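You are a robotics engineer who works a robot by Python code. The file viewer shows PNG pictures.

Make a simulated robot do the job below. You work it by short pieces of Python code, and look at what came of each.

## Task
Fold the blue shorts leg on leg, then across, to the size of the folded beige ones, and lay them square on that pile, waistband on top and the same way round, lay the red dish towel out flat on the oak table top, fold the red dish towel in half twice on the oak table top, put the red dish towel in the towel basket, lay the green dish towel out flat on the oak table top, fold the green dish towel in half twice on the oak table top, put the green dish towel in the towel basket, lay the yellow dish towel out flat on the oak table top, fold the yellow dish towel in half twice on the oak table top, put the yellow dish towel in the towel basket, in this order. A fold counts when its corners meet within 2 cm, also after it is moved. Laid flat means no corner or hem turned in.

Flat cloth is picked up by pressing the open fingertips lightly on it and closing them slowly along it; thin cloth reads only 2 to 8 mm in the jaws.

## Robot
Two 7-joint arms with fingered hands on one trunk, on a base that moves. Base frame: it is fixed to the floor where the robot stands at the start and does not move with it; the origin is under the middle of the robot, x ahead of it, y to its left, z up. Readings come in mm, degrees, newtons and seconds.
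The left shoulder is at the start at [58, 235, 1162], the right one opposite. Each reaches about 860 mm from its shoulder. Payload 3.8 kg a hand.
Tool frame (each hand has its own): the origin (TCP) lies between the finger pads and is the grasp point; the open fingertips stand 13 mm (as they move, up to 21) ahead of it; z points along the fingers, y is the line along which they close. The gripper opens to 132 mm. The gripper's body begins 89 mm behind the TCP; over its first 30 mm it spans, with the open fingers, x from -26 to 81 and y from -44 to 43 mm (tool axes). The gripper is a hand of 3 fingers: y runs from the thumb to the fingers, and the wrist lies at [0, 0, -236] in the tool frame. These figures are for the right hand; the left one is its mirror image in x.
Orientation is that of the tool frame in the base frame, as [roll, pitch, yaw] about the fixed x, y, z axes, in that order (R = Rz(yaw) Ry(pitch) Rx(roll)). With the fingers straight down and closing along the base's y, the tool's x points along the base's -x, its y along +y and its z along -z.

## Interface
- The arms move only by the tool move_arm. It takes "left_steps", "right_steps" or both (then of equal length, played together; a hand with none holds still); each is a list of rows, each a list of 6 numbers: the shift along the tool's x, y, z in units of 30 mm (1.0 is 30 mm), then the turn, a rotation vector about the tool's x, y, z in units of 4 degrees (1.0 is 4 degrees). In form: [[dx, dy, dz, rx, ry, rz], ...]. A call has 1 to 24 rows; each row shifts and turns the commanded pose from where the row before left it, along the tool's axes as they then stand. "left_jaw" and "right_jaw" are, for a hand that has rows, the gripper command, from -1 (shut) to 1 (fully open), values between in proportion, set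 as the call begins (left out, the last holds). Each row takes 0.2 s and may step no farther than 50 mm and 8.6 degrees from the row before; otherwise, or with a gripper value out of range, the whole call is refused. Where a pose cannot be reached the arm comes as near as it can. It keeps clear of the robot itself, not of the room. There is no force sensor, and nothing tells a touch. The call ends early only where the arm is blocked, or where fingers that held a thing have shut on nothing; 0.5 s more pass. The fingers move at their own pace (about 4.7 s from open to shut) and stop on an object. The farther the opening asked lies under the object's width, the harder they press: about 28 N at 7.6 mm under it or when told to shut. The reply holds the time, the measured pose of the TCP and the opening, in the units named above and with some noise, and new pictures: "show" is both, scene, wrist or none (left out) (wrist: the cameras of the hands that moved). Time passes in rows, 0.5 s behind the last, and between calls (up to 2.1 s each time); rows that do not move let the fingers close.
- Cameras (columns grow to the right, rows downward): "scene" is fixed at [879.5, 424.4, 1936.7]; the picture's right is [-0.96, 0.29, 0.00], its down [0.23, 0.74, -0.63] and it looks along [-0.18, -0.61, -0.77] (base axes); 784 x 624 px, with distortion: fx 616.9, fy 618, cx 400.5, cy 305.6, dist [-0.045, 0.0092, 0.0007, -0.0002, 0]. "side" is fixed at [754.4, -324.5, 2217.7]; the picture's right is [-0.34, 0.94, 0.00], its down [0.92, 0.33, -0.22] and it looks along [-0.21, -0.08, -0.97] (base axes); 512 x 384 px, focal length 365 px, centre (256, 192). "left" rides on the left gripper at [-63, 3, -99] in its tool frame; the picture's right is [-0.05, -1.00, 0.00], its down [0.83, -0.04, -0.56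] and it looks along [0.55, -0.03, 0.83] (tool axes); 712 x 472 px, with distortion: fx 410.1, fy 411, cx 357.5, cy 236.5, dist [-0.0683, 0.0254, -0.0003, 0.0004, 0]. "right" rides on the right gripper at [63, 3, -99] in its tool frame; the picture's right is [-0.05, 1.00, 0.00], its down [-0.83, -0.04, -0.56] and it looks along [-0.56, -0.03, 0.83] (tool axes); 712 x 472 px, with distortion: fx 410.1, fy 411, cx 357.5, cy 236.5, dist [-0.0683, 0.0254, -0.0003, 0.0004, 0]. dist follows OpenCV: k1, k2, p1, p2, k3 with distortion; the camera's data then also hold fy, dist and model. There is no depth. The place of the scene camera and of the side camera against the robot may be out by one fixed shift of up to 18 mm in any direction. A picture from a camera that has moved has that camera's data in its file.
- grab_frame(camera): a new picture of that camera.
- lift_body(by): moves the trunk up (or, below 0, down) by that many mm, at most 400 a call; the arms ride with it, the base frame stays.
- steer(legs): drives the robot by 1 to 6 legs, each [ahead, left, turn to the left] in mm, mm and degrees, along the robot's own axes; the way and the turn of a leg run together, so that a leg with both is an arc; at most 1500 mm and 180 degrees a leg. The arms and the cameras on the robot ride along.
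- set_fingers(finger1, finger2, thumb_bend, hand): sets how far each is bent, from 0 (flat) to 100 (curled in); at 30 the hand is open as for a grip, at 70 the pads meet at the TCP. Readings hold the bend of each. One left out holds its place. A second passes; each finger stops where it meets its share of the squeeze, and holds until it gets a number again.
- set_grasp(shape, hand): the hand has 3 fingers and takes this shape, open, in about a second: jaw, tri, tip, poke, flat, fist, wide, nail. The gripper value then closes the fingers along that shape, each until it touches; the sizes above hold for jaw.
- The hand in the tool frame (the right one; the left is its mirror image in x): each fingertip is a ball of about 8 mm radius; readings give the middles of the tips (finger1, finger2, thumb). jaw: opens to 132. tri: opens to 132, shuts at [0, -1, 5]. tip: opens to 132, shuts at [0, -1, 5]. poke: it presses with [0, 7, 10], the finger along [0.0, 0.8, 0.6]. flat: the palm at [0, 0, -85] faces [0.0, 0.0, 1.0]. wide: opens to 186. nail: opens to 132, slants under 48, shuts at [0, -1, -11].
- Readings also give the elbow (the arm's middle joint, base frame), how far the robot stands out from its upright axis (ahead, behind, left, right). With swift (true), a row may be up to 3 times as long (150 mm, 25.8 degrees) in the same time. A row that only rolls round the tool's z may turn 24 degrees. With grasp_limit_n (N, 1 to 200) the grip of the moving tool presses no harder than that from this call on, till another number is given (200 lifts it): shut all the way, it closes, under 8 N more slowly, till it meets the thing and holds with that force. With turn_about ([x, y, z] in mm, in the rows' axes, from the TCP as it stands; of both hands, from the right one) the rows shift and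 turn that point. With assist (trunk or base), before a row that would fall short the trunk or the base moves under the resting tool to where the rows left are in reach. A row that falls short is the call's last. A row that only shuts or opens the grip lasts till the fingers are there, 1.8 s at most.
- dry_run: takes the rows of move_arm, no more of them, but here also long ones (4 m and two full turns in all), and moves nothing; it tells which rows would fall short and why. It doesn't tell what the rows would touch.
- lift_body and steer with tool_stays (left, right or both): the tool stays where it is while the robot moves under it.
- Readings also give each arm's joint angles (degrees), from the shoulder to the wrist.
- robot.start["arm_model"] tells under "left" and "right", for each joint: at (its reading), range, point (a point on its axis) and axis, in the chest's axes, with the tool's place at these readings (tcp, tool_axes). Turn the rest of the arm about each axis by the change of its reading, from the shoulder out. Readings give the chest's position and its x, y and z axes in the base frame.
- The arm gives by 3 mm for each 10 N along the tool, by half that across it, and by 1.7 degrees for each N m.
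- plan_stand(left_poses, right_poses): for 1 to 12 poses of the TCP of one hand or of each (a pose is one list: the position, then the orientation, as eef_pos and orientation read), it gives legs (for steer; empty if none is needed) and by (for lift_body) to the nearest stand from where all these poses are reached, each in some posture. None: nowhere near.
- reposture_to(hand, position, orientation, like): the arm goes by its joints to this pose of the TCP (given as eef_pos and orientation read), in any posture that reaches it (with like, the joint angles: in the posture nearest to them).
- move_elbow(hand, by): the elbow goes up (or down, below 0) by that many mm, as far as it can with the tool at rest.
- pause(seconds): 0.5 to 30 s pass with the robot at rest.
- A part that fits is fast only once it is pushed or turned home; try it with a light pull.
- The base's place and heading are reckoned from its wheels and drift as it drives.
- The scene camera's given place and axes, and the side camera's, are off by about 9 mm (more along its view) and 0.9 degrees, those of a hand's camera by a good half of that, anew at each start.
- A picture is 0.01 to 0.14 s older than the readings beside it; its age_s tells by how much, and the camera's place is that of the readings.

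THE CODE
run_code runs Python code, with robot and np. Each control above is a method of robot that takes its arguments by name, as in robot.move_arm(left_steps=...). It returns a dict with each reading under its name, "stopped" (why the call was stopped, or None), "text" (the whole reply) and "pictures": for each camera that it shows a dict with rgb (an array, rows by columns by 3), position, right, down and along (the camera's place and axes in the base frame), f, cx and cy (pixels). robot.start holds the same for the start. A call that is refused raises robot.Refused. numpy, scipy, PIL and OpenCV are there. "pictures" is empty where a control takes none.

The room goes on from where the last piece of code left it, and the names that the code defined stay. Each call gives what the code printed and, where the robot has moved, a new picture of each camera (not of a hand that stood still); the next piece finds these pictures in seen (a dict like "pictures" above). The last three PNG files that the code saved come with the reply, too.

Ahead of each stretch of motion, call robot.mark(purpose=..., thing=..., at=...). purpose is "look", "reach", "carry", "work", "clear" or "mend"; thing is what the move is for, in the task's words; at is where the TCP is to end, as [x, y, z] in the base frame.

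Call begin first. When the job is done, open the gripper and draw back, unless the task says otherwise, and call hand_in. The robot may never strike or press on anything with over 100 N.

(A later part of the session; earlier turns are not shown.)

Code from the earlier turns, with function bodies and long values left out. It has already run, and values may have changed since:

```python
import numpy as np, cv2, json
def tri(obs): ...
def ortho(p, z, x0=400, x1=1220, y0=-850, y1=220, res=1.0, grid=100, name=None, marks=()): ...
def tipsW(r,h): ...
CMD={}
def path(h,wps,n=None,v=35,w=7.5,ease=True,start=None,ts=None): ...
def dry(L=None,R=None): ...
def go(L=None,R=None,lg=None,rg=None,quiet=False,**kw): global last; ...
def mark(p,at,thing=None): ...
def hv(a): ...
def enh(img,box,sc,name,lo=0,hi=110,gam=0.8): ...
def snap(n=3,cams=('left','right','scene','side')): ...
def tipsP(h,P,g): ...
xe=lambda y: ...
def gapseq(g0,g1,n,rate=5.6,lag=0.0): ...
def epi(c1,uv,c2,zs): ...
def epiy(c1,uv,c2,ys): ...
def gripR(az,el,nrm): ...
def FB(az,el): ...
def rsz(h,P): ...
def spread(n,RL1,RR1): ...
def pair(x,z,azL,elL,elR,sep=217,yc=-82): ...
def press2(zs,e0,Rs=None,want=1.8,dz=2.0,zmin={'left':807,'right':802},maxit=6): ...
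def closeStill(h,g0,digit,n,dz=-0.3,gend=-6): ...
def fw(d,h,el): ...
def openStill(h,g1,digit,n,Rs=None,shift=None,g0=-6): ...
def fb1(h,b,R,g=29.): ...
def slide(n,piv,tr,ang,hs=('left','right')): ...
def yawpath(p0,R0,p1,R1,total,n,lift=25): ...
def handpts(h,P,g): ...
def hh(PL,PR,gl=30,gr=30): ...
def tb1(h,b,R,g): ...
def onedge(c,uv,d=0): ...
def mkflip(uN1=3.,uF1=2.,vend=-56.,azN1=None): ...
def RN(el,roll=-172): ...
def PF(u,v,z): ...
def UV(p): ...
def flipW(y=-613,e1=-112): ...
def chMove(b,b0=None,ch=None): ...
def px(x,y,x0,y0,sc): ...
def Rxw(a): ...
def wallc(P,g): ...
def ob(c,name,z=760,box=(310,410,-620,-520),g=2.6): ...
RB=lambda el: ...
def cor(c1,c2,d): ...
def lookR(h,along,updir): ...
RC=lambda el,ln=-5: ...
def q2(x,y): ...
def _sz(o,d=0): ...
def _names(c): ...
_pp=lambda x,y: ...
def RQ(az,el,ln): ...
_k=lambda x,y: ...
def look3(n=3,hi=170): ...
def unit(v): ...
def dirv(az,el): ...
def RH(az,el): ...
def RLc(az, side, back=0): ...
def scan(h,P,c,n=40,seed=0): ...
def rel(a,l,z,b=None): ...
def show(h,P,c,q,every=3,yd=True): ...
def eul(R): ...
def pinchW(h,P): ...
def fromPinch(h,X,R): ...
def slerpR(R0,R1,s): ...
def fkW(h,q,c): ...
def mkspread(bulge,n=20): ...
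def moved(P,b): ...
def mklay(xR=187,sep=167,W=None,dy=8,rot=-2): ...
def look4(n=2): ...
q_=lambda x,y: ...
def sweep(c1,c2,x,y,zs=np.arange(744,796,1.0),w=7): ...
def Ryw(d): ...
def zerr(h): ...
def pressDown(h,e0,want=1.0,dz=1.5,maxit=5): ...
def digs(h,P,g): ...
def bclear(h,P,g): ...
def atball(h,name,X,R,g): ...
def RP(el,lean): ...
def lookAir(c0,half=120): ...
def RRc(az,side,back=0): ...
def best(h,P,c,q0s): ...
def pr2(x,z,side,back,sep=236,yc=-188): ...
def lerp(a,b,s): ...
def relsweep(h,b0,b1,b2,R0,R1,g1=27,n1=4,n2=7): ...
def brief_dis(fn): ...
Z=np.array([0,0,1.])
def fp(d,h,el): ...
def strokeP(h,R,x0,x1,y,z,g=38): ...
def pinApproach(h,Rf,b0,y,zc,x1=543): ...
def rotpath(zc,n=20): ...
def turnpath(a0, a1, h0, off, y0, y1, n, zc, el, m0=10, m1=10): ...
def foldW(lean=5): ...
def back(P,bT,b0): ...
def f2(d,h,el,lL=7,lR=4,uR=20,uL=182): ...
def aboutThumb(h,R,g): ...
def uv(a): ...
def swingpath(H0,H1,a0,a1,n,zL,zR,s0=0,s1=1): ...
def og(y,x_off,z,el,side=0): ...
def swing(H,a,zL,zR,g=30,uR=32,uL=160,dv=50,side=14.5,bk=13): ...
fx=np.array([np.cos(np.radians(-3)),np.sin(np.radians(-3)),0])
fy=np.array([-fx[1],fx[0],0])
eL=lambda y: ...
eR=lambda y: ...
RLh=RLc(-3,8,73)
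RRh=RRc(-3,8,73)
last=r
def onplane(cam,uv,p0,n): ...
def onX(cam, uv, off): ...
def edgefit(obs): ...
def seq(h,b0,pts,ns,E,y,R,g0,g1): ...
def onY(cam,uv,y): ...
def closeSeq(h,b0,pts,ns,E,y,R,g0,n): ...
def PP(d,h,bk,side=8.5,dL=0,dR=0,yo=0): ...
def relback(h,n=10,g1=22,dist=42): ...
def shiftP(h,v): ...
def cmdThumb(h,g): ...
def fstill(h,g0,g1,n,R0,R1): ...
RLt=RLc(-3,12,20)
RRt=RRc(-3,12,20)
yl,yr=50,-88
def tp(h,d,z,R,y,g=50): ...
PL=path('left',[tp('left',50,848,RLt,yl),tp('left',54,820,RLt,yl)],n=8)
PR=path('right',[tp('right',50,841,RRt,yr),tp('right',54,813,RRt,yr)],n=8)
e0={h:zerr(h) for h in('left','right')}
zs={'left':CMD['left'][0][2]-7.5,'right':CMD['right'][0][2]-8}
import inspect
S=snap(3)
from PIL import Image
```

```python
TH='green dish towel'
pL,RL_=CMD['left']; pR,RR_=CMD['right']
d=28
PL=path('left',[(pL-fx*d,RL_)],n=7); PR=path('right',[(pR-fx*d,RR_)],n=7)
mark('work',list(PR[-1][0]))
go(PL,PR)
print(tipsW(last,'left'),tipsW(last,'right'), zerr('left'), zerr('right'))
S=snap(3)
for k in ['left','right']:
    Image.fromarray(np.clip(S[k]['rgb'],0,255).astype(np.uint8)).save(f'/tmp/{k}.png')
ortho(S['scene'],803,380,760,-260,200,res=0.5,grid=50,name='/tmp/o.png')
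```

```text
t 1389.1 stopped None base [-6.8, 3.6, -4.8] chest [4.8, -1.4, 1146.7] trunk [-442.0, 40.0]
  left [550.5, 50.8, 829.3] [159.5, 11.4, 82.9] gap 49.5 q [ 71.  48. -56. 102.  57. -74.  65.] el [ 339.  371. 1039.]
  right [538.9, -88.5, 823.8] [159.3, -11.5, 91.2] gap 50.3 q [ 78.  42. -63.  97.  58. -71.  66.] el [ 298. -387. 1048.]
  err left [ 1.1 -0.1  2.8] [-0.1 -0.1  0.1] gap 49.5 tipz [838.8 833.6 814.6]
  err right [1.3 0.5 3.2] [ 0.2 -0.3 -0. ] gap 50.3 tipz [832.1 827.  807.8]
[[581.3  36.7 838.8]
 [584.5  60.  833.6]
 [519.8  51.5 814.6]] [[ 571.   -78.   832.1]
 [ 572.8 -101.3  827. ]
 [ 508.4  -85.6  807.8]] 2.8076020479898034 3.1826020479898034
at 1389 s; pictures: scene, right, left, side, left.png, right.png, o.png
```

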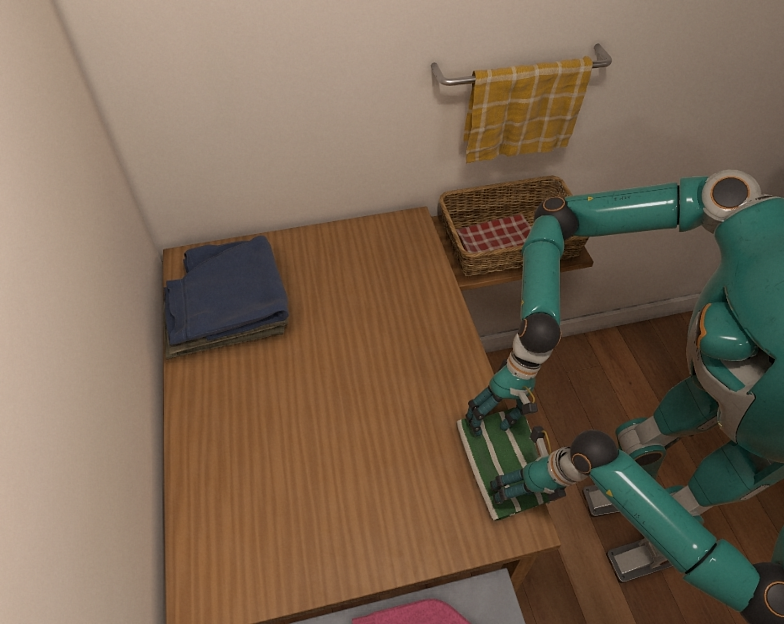

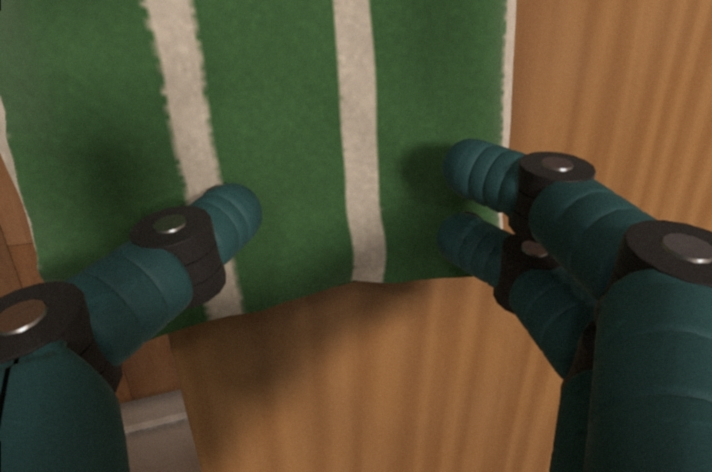

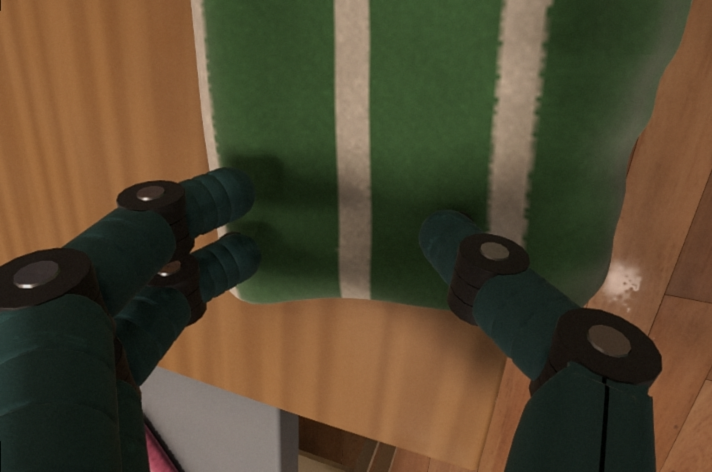

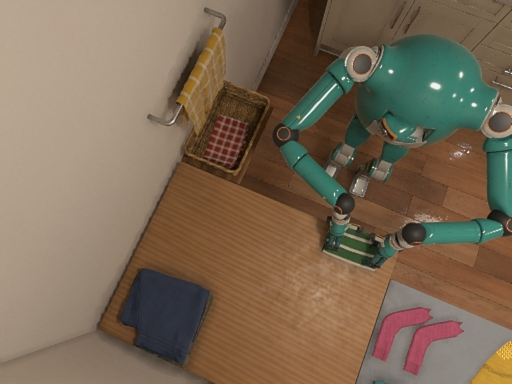

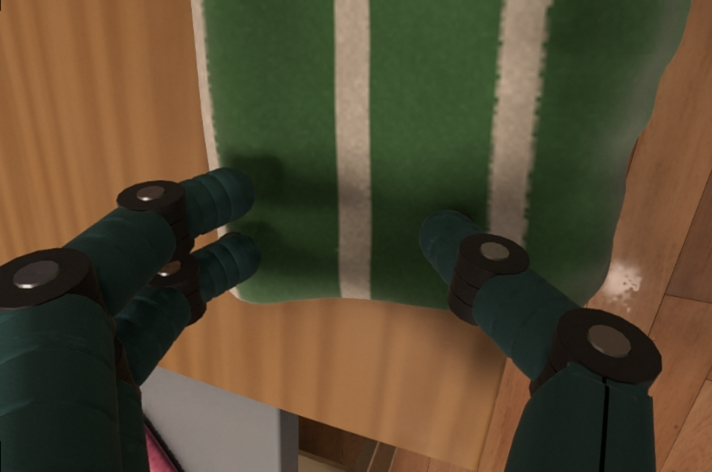

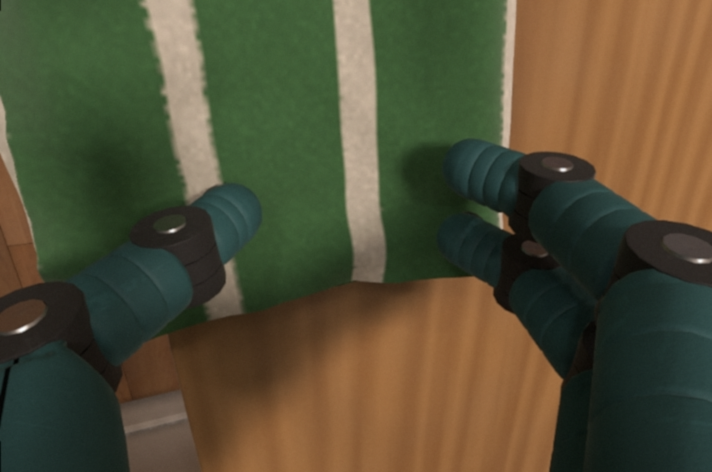

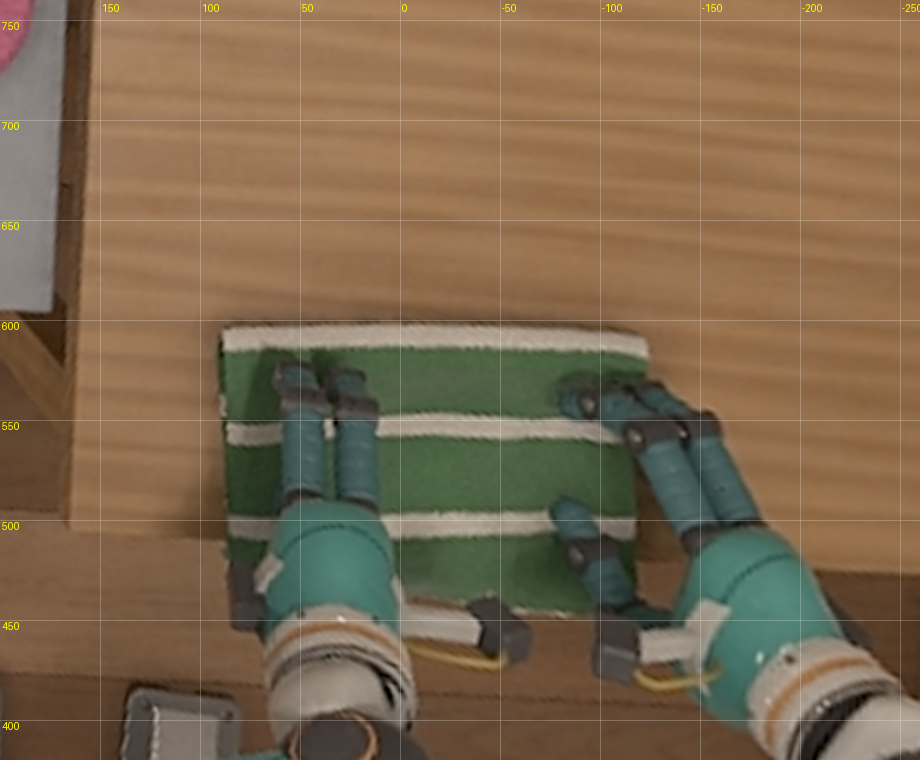

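```python
yL,yR=60,-94
EL=xe(yL)+6.5; ER=xe(yR)+2
print(EL,ER, eul(RLh), eul(RRh))
def toScoop(h,b0,R0,R1,E,y,zend,g0=50,g1=58):
    keys=[(b0,0.0),(b0+np.array([-2,0,16]),0.03),(np.array([b0[0]-25,b0[1]*0.7+y*0.3,b0[2]+28]),0.25),(np.array([E-35,y*0.8+b0[1]*0.2,b0[2]+26]),0.6),(np.array([E-58,y,b0[2]+8]),0.9),(np.array([E-60,y,zend]),1.0)]
    ns=[2,2,3,3,3]
    P=[];tot=sum(ns);k=0
    for (a,sa),(b,sb),n in zip(keys[:-1],keys[1:],ns):
        for i in range(1,n+1):
            t=i/n;k+=1
            R=slerpR(R0,R1,sa+(sb-sa)*t)
            P.append(tb1(h,a+(b-a)*t,R,g1 if k>2 else g0+(g1-g0)*k/2))
    return P
bL=tipsP('left',CMD['left'],50)[2]; bR=tipsP('right',CMD['right'],50)[2]
print(bL,bR)
PL=toScoop('left',np.array(bL),RLt,RLh,EL,yL,785); PR=toScoop('right',np.array(bR),RRt,RRh,ER,yR,773)
print(rsz('left',PL),rsz('right',PR))
print(hh(PL,PR,58,58))
for p in PL: print(np.round(tipsP('left',p,58)[2]),end=' ')
print(dry(PL,PR))
```

```text
494.12 481.612 [106.8439679962093, 2.3320249505629462, 79.34532445790016] [106.84396799620932, -2.3320249505629205, 94.65467554209981]
[519.2  51.5 810.9] [507.5 -86.6 805. ]
([9, 9, 16, 17, 15, 15, 15, 12, 12, 12, 11, 11, 11], [0.8, 0.8, 5.8, 5.8, 6.2, 6.2, 6.2, 5.3, 5.3, 5.3, 1.8, 1.8, 1.8]) ([9, 9, 16, 17, 15, 15, 15, 12, 12, 12, 13, 13, 13], [0.8, 0.8, 5.8, 5.8, 6.2, 6.2, 6.2, 5.3, 5.3, 5.3, 1.8, 1.8, 1.8])
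[13, 13, 14, 15, 16, 16, 17, 16, 16, 15, 15, 14, 14]
[516.  52. 818.] [517.  52. 827.] [505.  53. 833.] [494.  54. 839.] [482.  56. 838.] [470.  57. 837.] [459.  58. 837.] [451.  59. 831.] [443.  59. 825.] [436.  60. 819.] [435.  60. 807.] [434.  60. 796.] [434.  60. 785.] every row is in reach
True
at 1389 s; pictures: scene, side
```

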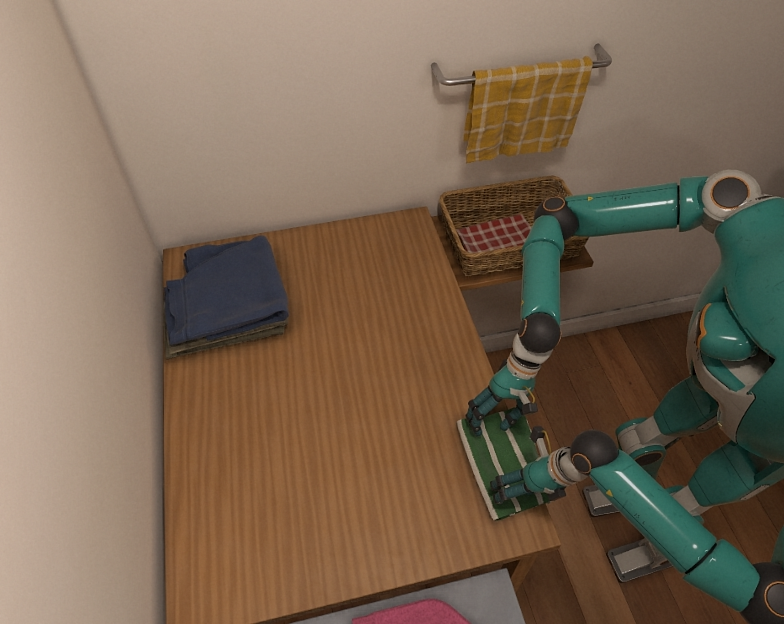

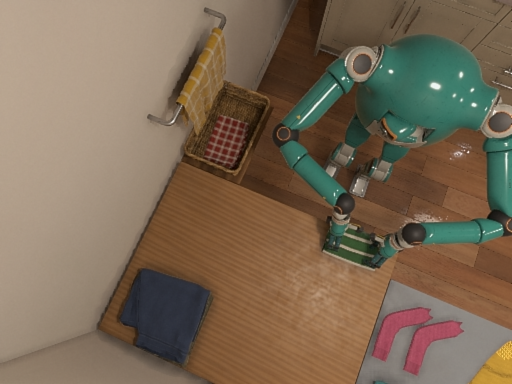

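```python
mark('reach',list(PR[-1][0]))
go(PL,PR,lg=58,rg=58)
print(tipsW(last,'left'),tipsW(last,'right'))
S=snap(3)
for k in ['left','right']:
    im=Image.fromarray(np.clip(S[k]['rgb'],0,255).astype(np.uint8)); im.resize((1068,708),Image.LANCZOS).save(f'/tmp/{k}.png')
ortho(S['scene'],803,380,760,-260,200,res=0.5,grid=50,name='/tmp/o.png')
```

```text
t 1392.4 stopped None base [-6.8, 3.6, -4.8] chest [6.0, -1.2, 1146.0] trunk [-442.0, 40.0]
  left [440.2, 59.5, 822.8] [106.9, 2.2, 79.1] gap 57.3 q [ 49.  46. -82. 129. -37. -88.  96.] el [254. 398. 938.]
  right [428.2, -94.8, 809.4] [106.8, -2.4, 94.7] gap 58.1 q [ 57.  40. -89. 124. -35. -88. 100.] el [ 216. -408.  942.]
  err left [-0.5 -0.8  0.8] [ 0.1  0.  -0.2] gap 57.3 tipz [856.7 855.7 785.3]
  err right [ 0.1  0.2 -0.6] [ 0.1 -0.   0. ] gap 58.1 tipz [843.7 842.1 772.7]
[[452.9  46.2 856.7]
 [457.1  69.2 855.7]
 [432.5  59.5 785.3]] [[ 443.1  -83.   843.7]
 [ 444.5 -106.4  842.1]
 [ 421.2  -93.8  772.7]]
at 1392 s; pictures: scene, right, left, side, left.png, right.png, o.png
```

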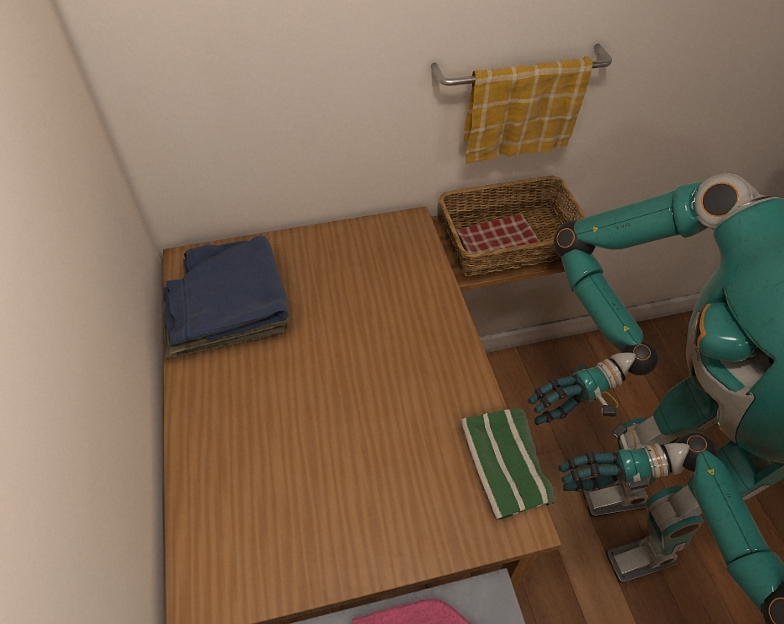

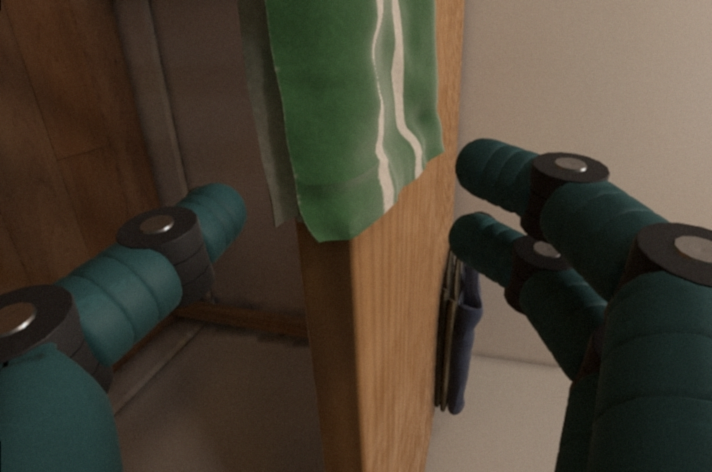

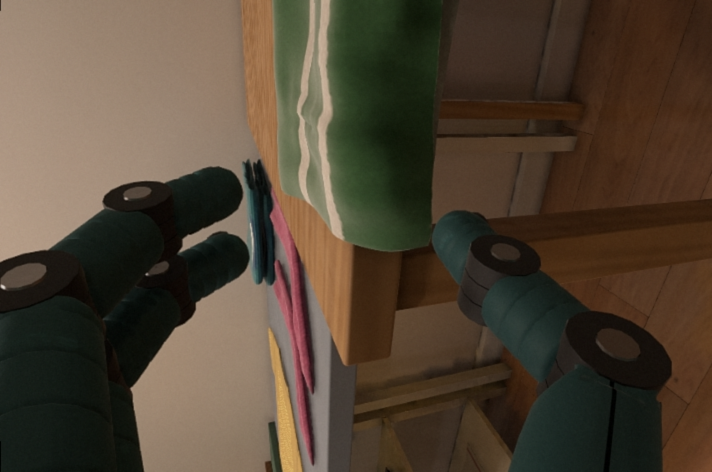

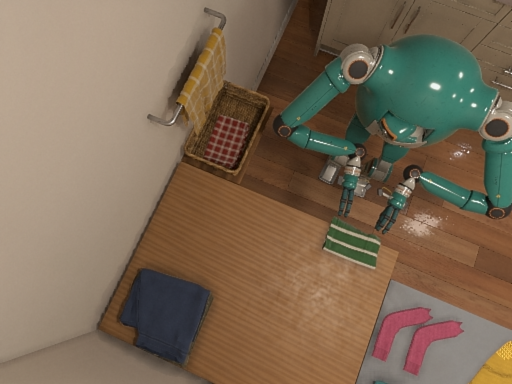

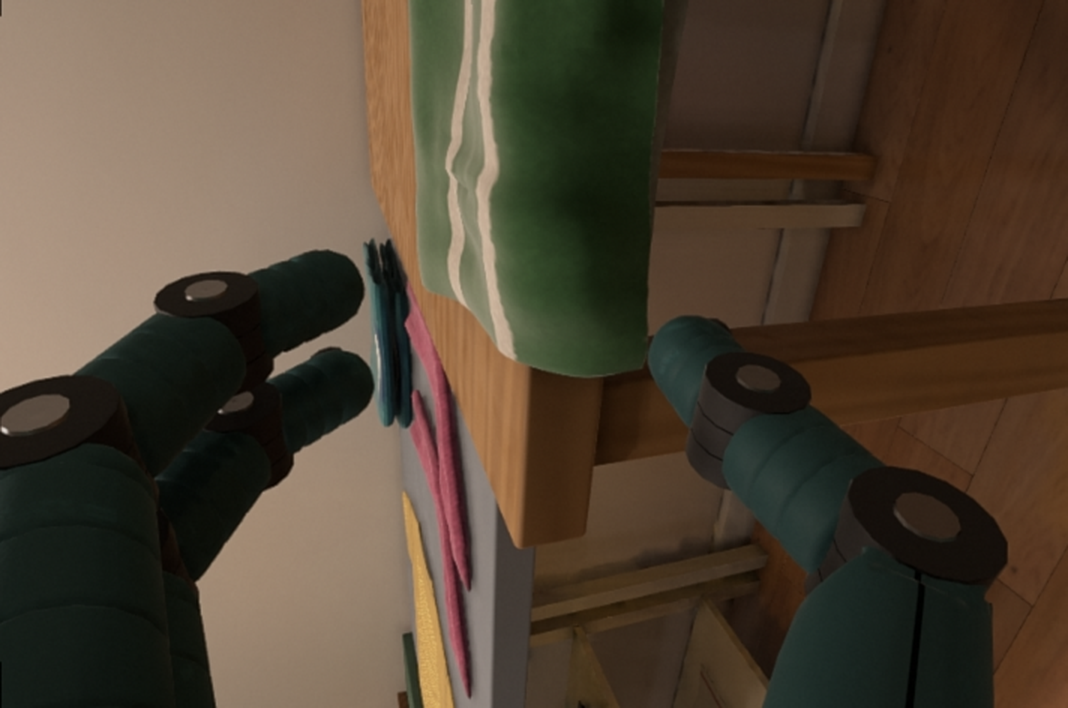

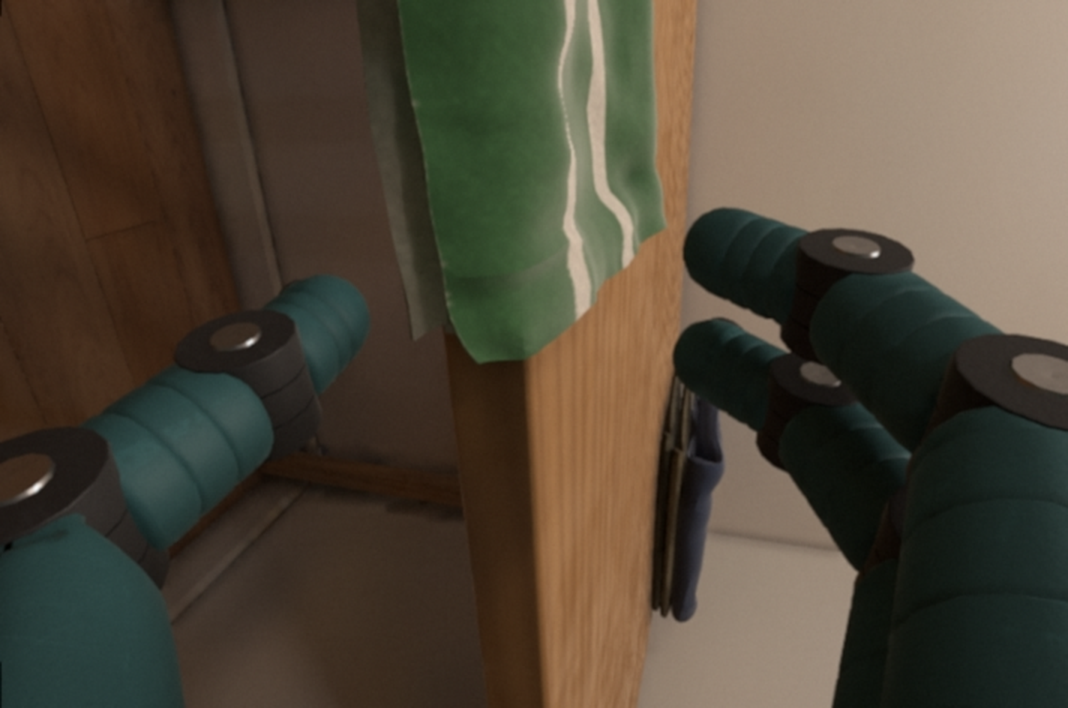

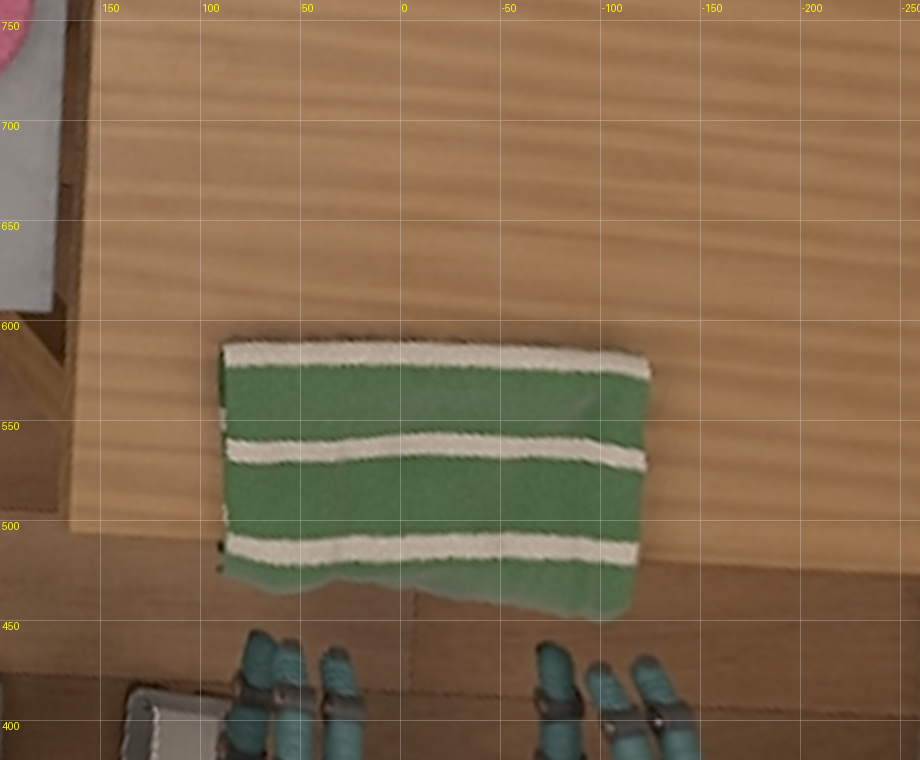

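```python
S=snap(6)
enh(S['right']['rgb'],(220,60,460,280),4,'/tmp/right.png',hi=130)
enh(S['left']['rgb'],(260,40,500,280),4,'/tmp/left.png',hi=110)
ortho(S['scene'],803,420,640,-160,120,res=0.3,grid=50,name='/tmp/o.png')
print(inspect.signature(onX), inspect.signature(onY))
for off in (0,-5,-10,-20,-30):
    print(off,'R low corner',np.round(onX(S['right'],(275,226),off)),'R up corner',np.round(onX(S['right'],(319,241),off)),'R edge',np.round(onX(S['right'],(297,200),off)),'| L corner',np.round(onX(S['left'],(430,243),off)),'L mid',np.round(onX(S['left'],(440,100),off)))
```

```text
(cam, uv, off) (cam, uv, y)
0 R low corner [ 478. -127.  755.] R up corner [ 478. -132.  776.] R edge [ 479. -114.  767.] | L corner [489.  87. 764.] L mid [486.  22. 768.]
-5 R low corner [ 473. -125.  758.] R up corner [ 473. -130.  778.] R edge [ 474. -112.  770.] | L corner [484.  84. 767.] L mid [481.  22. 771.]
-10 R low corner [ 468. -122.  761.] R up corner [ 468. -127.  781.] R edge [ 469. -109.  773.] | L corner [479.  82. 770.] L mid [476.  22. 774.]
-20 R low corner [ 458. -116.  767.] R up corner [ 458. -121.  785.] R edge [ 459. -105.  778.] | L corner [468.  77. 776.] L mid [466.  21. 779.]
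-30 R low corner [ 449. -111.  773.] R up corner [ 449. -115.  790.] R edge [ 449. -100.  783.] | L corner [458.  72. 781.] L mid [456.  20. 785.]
at 1392 s; pictures: right.png, left.png, o.png
```

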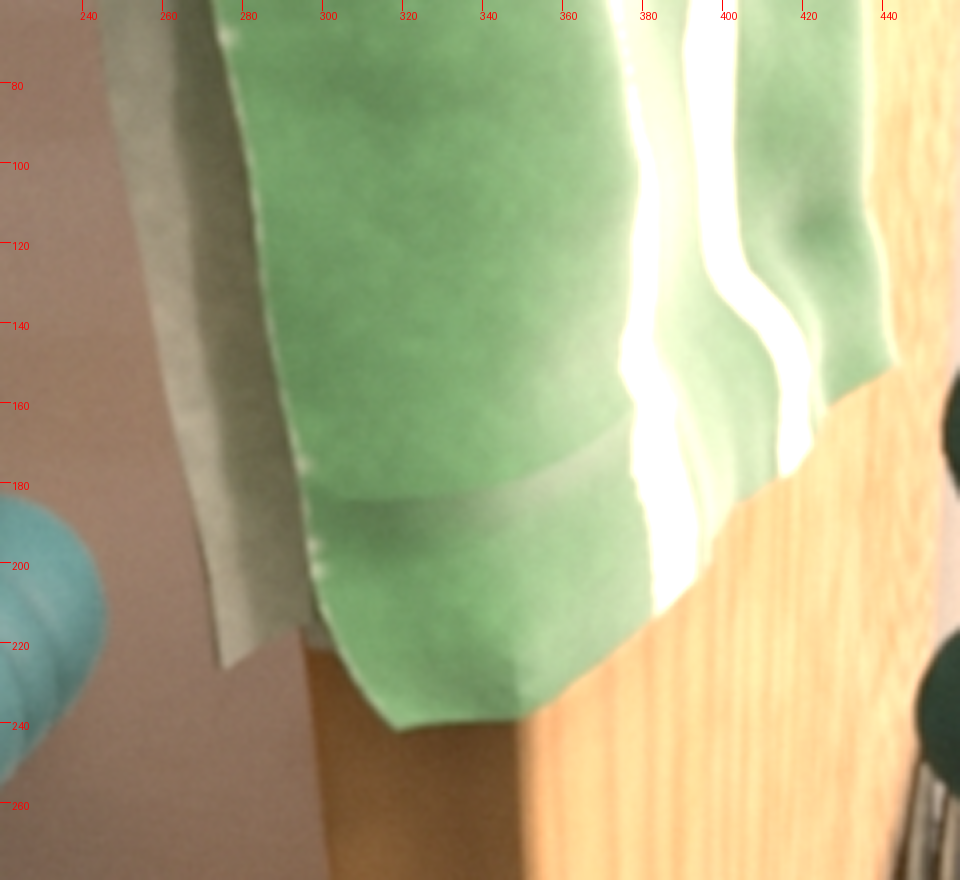

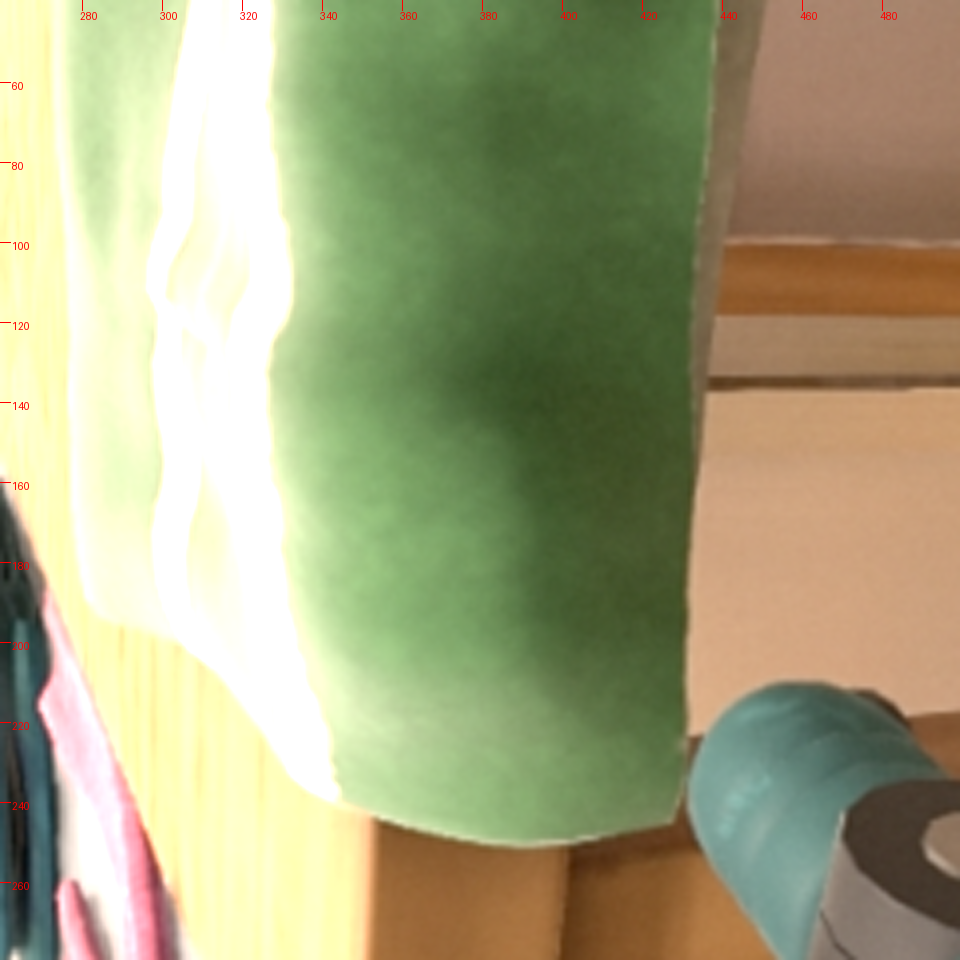

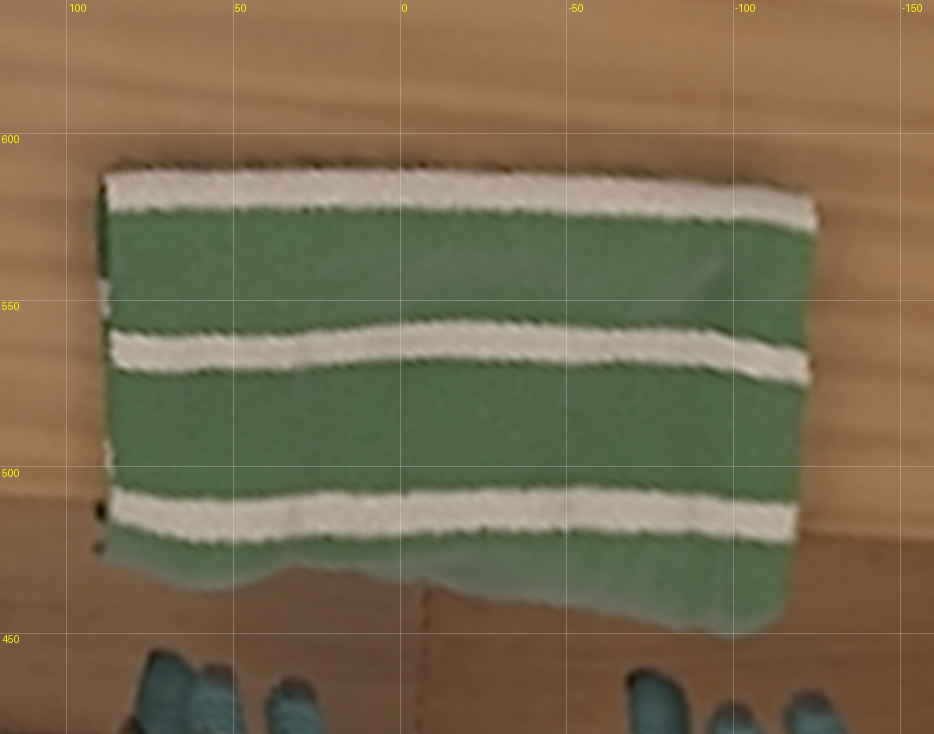

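```python
def bcmd(h,g=58): return np.array(tipsP(h,CMD[h],g)[2])
PL=seq('left',bcmd('left'),[(-58,768),(-48,755)],[2,2],EL,yL,RLh,58,58)
PR=seq('right',bcmd('right'),[(-60,756),(-52,742)],[2,2],ER,yR,RRh,58,58)
print([np.round(tipsP('right',p,58)[2]) for p in PR])
mark('reach',list(PR[-1][0]))
go(PL,PR)
S=snap(6)
enh(S['right']['rgb'],(240,20,520,280),3.5,'/tmp/right.png',hi=130)
enh(S['left']['rgb'],(200,20,480,280),3.5,'/tmp/left.png',hi=110)
print(S['right']['position'],S['left']['position'])
```

```text
[array([421., -94., 764.]), array([421., -94., 756.]), array([425., -94., 749.]), array([429., -94., 742.])]
t 1393.7 stopped None base [-6.8, 3.6, -4.8] chest [5.8, -1.2, 1146.1] trunk [-442.0, 40.0]
  left [452.5, 60.1, 792.6] [107.0, 2.2, 79.2] gap 57.3 q [ 49.  45. -83. 122. -38. -84. 100.] el [251. 395. 933.]
  right [436.2, -95.0, 779.1] [106.8, -2.4, 94.6] gap 58.1 q [ 55.  39. -90. 117. -37. -85. 104.] el [ 210. -403.  933.]
  err left [-0.2 -0.2  0.6] [ 0.2  0.1 -0.2] gap 57.3 tipz [826.5 825.5 755.1]
  err right [ 0.1 -0.   0.1] [ 0.1 -0.  -0.1] gap 58.1 tipz [813.4 811.8 742.4]
[341.7 -45.3 815.3] [345.1  12.  822.5]
at 1394 s; pictures: scene, right, left, side, right.png, left.png
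```

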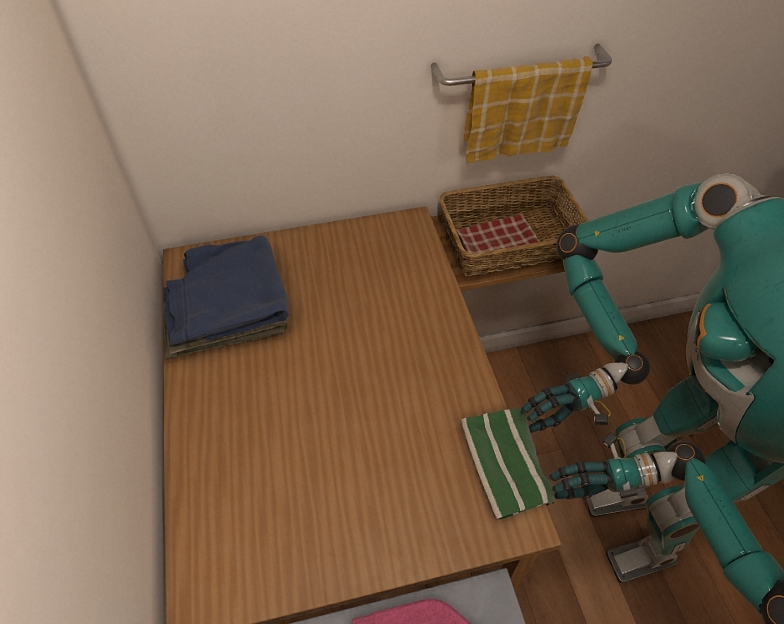

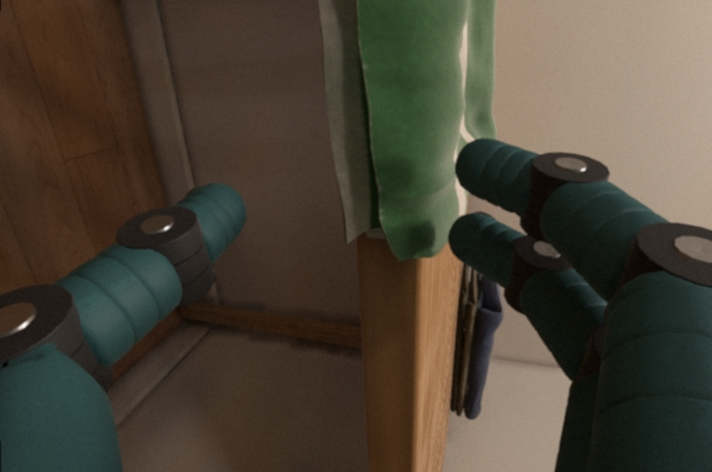

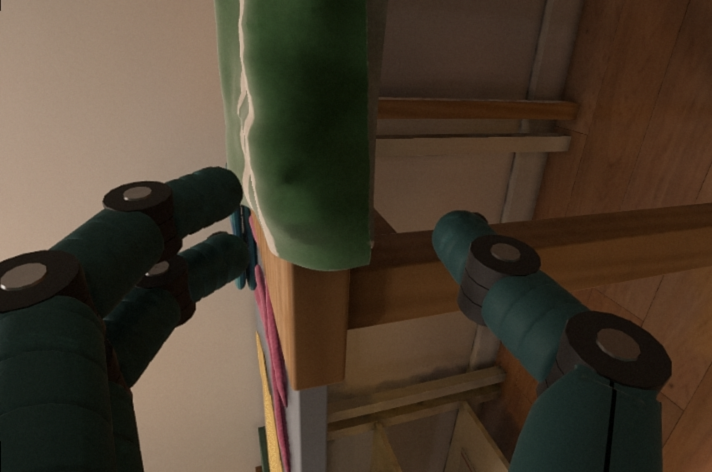

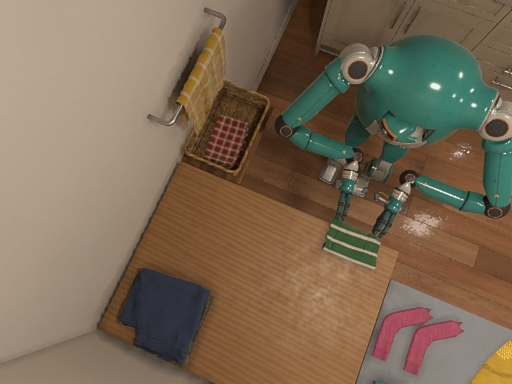

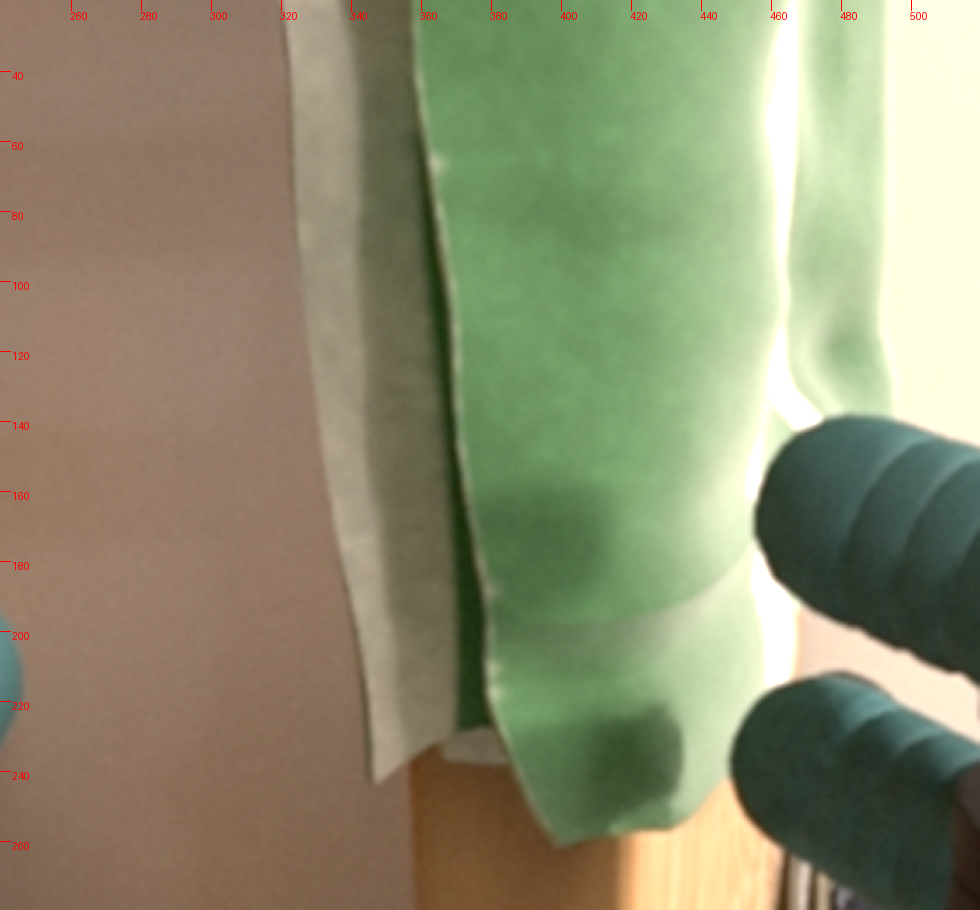

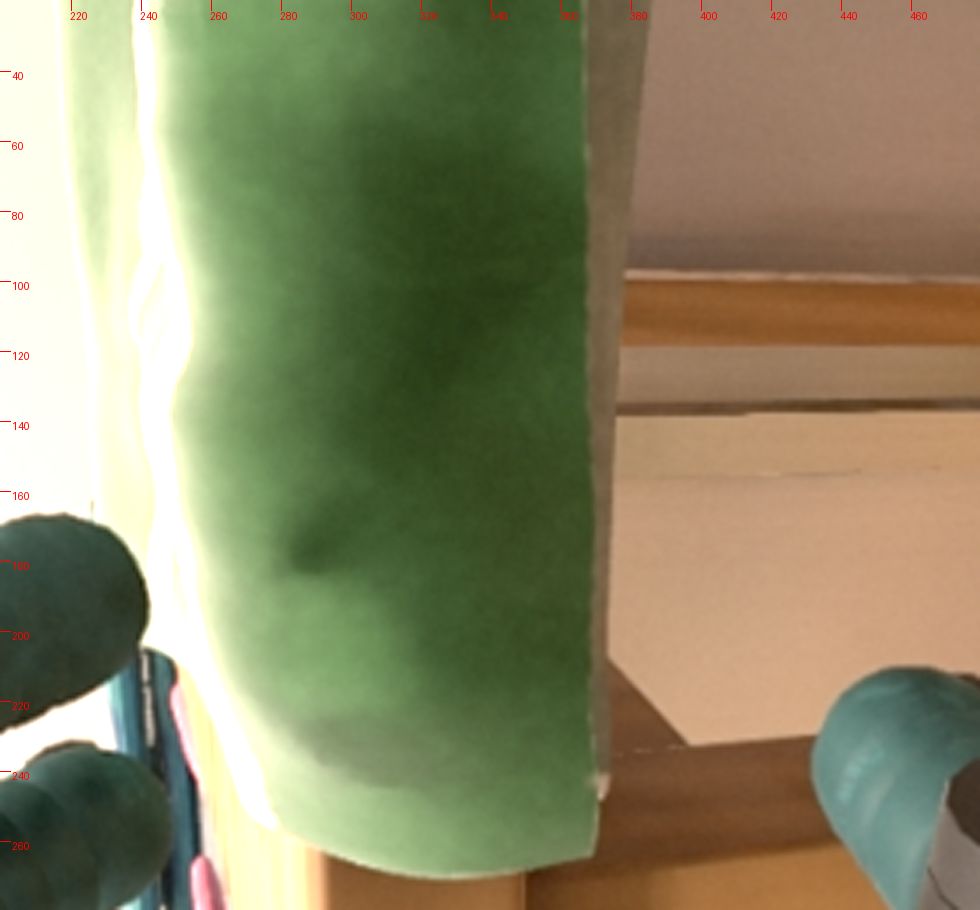

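```python
c1=dict(S['right']); c0=dict(S['right']); c0['position']=np.array(c1['position'])+np.array([428.2-436.2,0.2,809.4-779.1])
for nm,a,b in [('ply1 corner',(275,226),(346,243)),('top corner',(319,241),(399,261)),('speck',(295.5,176),(379,189)),('speck2',(276,69),(364,66)),('edge bend',(299.5,211),(380,223)),('ply1 inner',(295,215),(366,232))]:
    print(nm,tri([(c0,a),(c1,b)]))
l1=dict(S['left']); l0=dict(S['left']); l0['position']=np.array(l1['position'])+np.array([440.2-452.5,-0.6,822.8-792.6])
print('L corner',tri([(l0,(428,245)),(l1,(369,264))]))
for off in (-4,-10): print(off,[np.round(onX(S['left'],uv,off)) for uv in [(373,245),(375,160),(380,80),(386,20)]],[np.round(onX(S['right'],uv,off)) for uv in [(346,243),(335,170),(325,80),(321,20)]])
```

```text
ply1 corner (array([ 450.4, -111.4,  772.3]), [0.330169181219202, 0.33016918121927535])
top corner (array([ 447.8, -114.1,  790.6]), [0.27851289745677055, 0.2785128974568037])
speck (array([447.3, -90.2, 785.1]), [0.2664079363599616, 0.26640793635997756])
speck2 (array([451. , -57.5, 781.1]), [0.38201868716577325, 0.3820186871657687])
edge bend (array([ 447.9, -102.3,  784.7]), [1.0076341816067473, 1.0076341816067256])
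ply1 inner (array([ 457.5, -110.2,  777.1]), [0.030449580096711313, 0.03044958009670886])
L corner (array([470.7,  78.7, 775. ]), [0.11805149105653608, 0.11805149105659672])
-4 [array([485.,  78., 769.]), array([483.,  43., 770.]), array([481.,  16., 770.]), array([480.,  -2., 770.])] [array([ 474., -125.,  763.]), array([476., -96., 760.]), array([477., -64., 759.]), array([478., -46., 759.])]
-10 [array([478.,  75., 771.]), array([477.,  42., 773.]), array([475.,  16., 773.]), array([474.,  -2., 772.])] [array([ 468., -122.,  765.]), array([470., -93., 763.]), array([471., -63., 761.]), array([472., -46., 761.])]
at 1394 s; pictures: none, as the robot has not moved
```

```python
ptsL=[(-18,756),(-1,759),(-3,763),(-13,768),(-15,778),(-18,789),(-15,796)]
ptsR=[(-18,744),(-2,747),(-3,753),(-13,757),(-19,767),(-22,780),(-19,786)]
ns=[2,2,1,1,2,2,1]
PL=seq('left',bcmd('left'),ptsL,ns,EL,yL,RLh,58,58)
PR=seq('right',bcmd('right'),ptsR,ns,ER,yR,RRh,58,58)
mark('reach',list(PR[-1][0]))
go(PL,PR)
S=snap(4)
enh(S['right']['rgb'],(160,20,520,300),2.8,'/tmp/right.png',hi=150)
enh(S['left']['rgb'],(190,20,550,300),2.8,'/tmp/left.png',hi=130)
ortho(S['scene'],803,400,640,-160,120,res=0.3,grid=50,name='/tmp/o.png')
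```

```text
t 1396.5 stopped None base [-6.8, 3.6, -4.8] chest [5.7, -1.1, 1146.2] trunk [-442.0, 40.0]
  left [485.6, 60.4, 832.9] [107.0, 2.2, 79.1] gap 57.3 q [ 54.  48. -79. 125. -30. -83.  97.] el [274. 399. 959.]
  right [469.0, -95.1, 822.7] [106.8, -2.5, 94.6] gap 58.1 q [ 60.  41. -86. 120. -30. -84. 100.] el [ 233. -407.  959.]
  err left [-0.1  0.1 -0.1] [ 0.2  0.1 -0.3] gap 57.3 tipz [866.8 865.8 795.4]
  err right [-0.1 -0.1 -0.3] [ 0.2 -0.  -0.1] gap 58.1 tipz [857.1 855.4 786. ]
at 1397 s; pictures: scene, right, left, side, right.png, left.png, o.png
```

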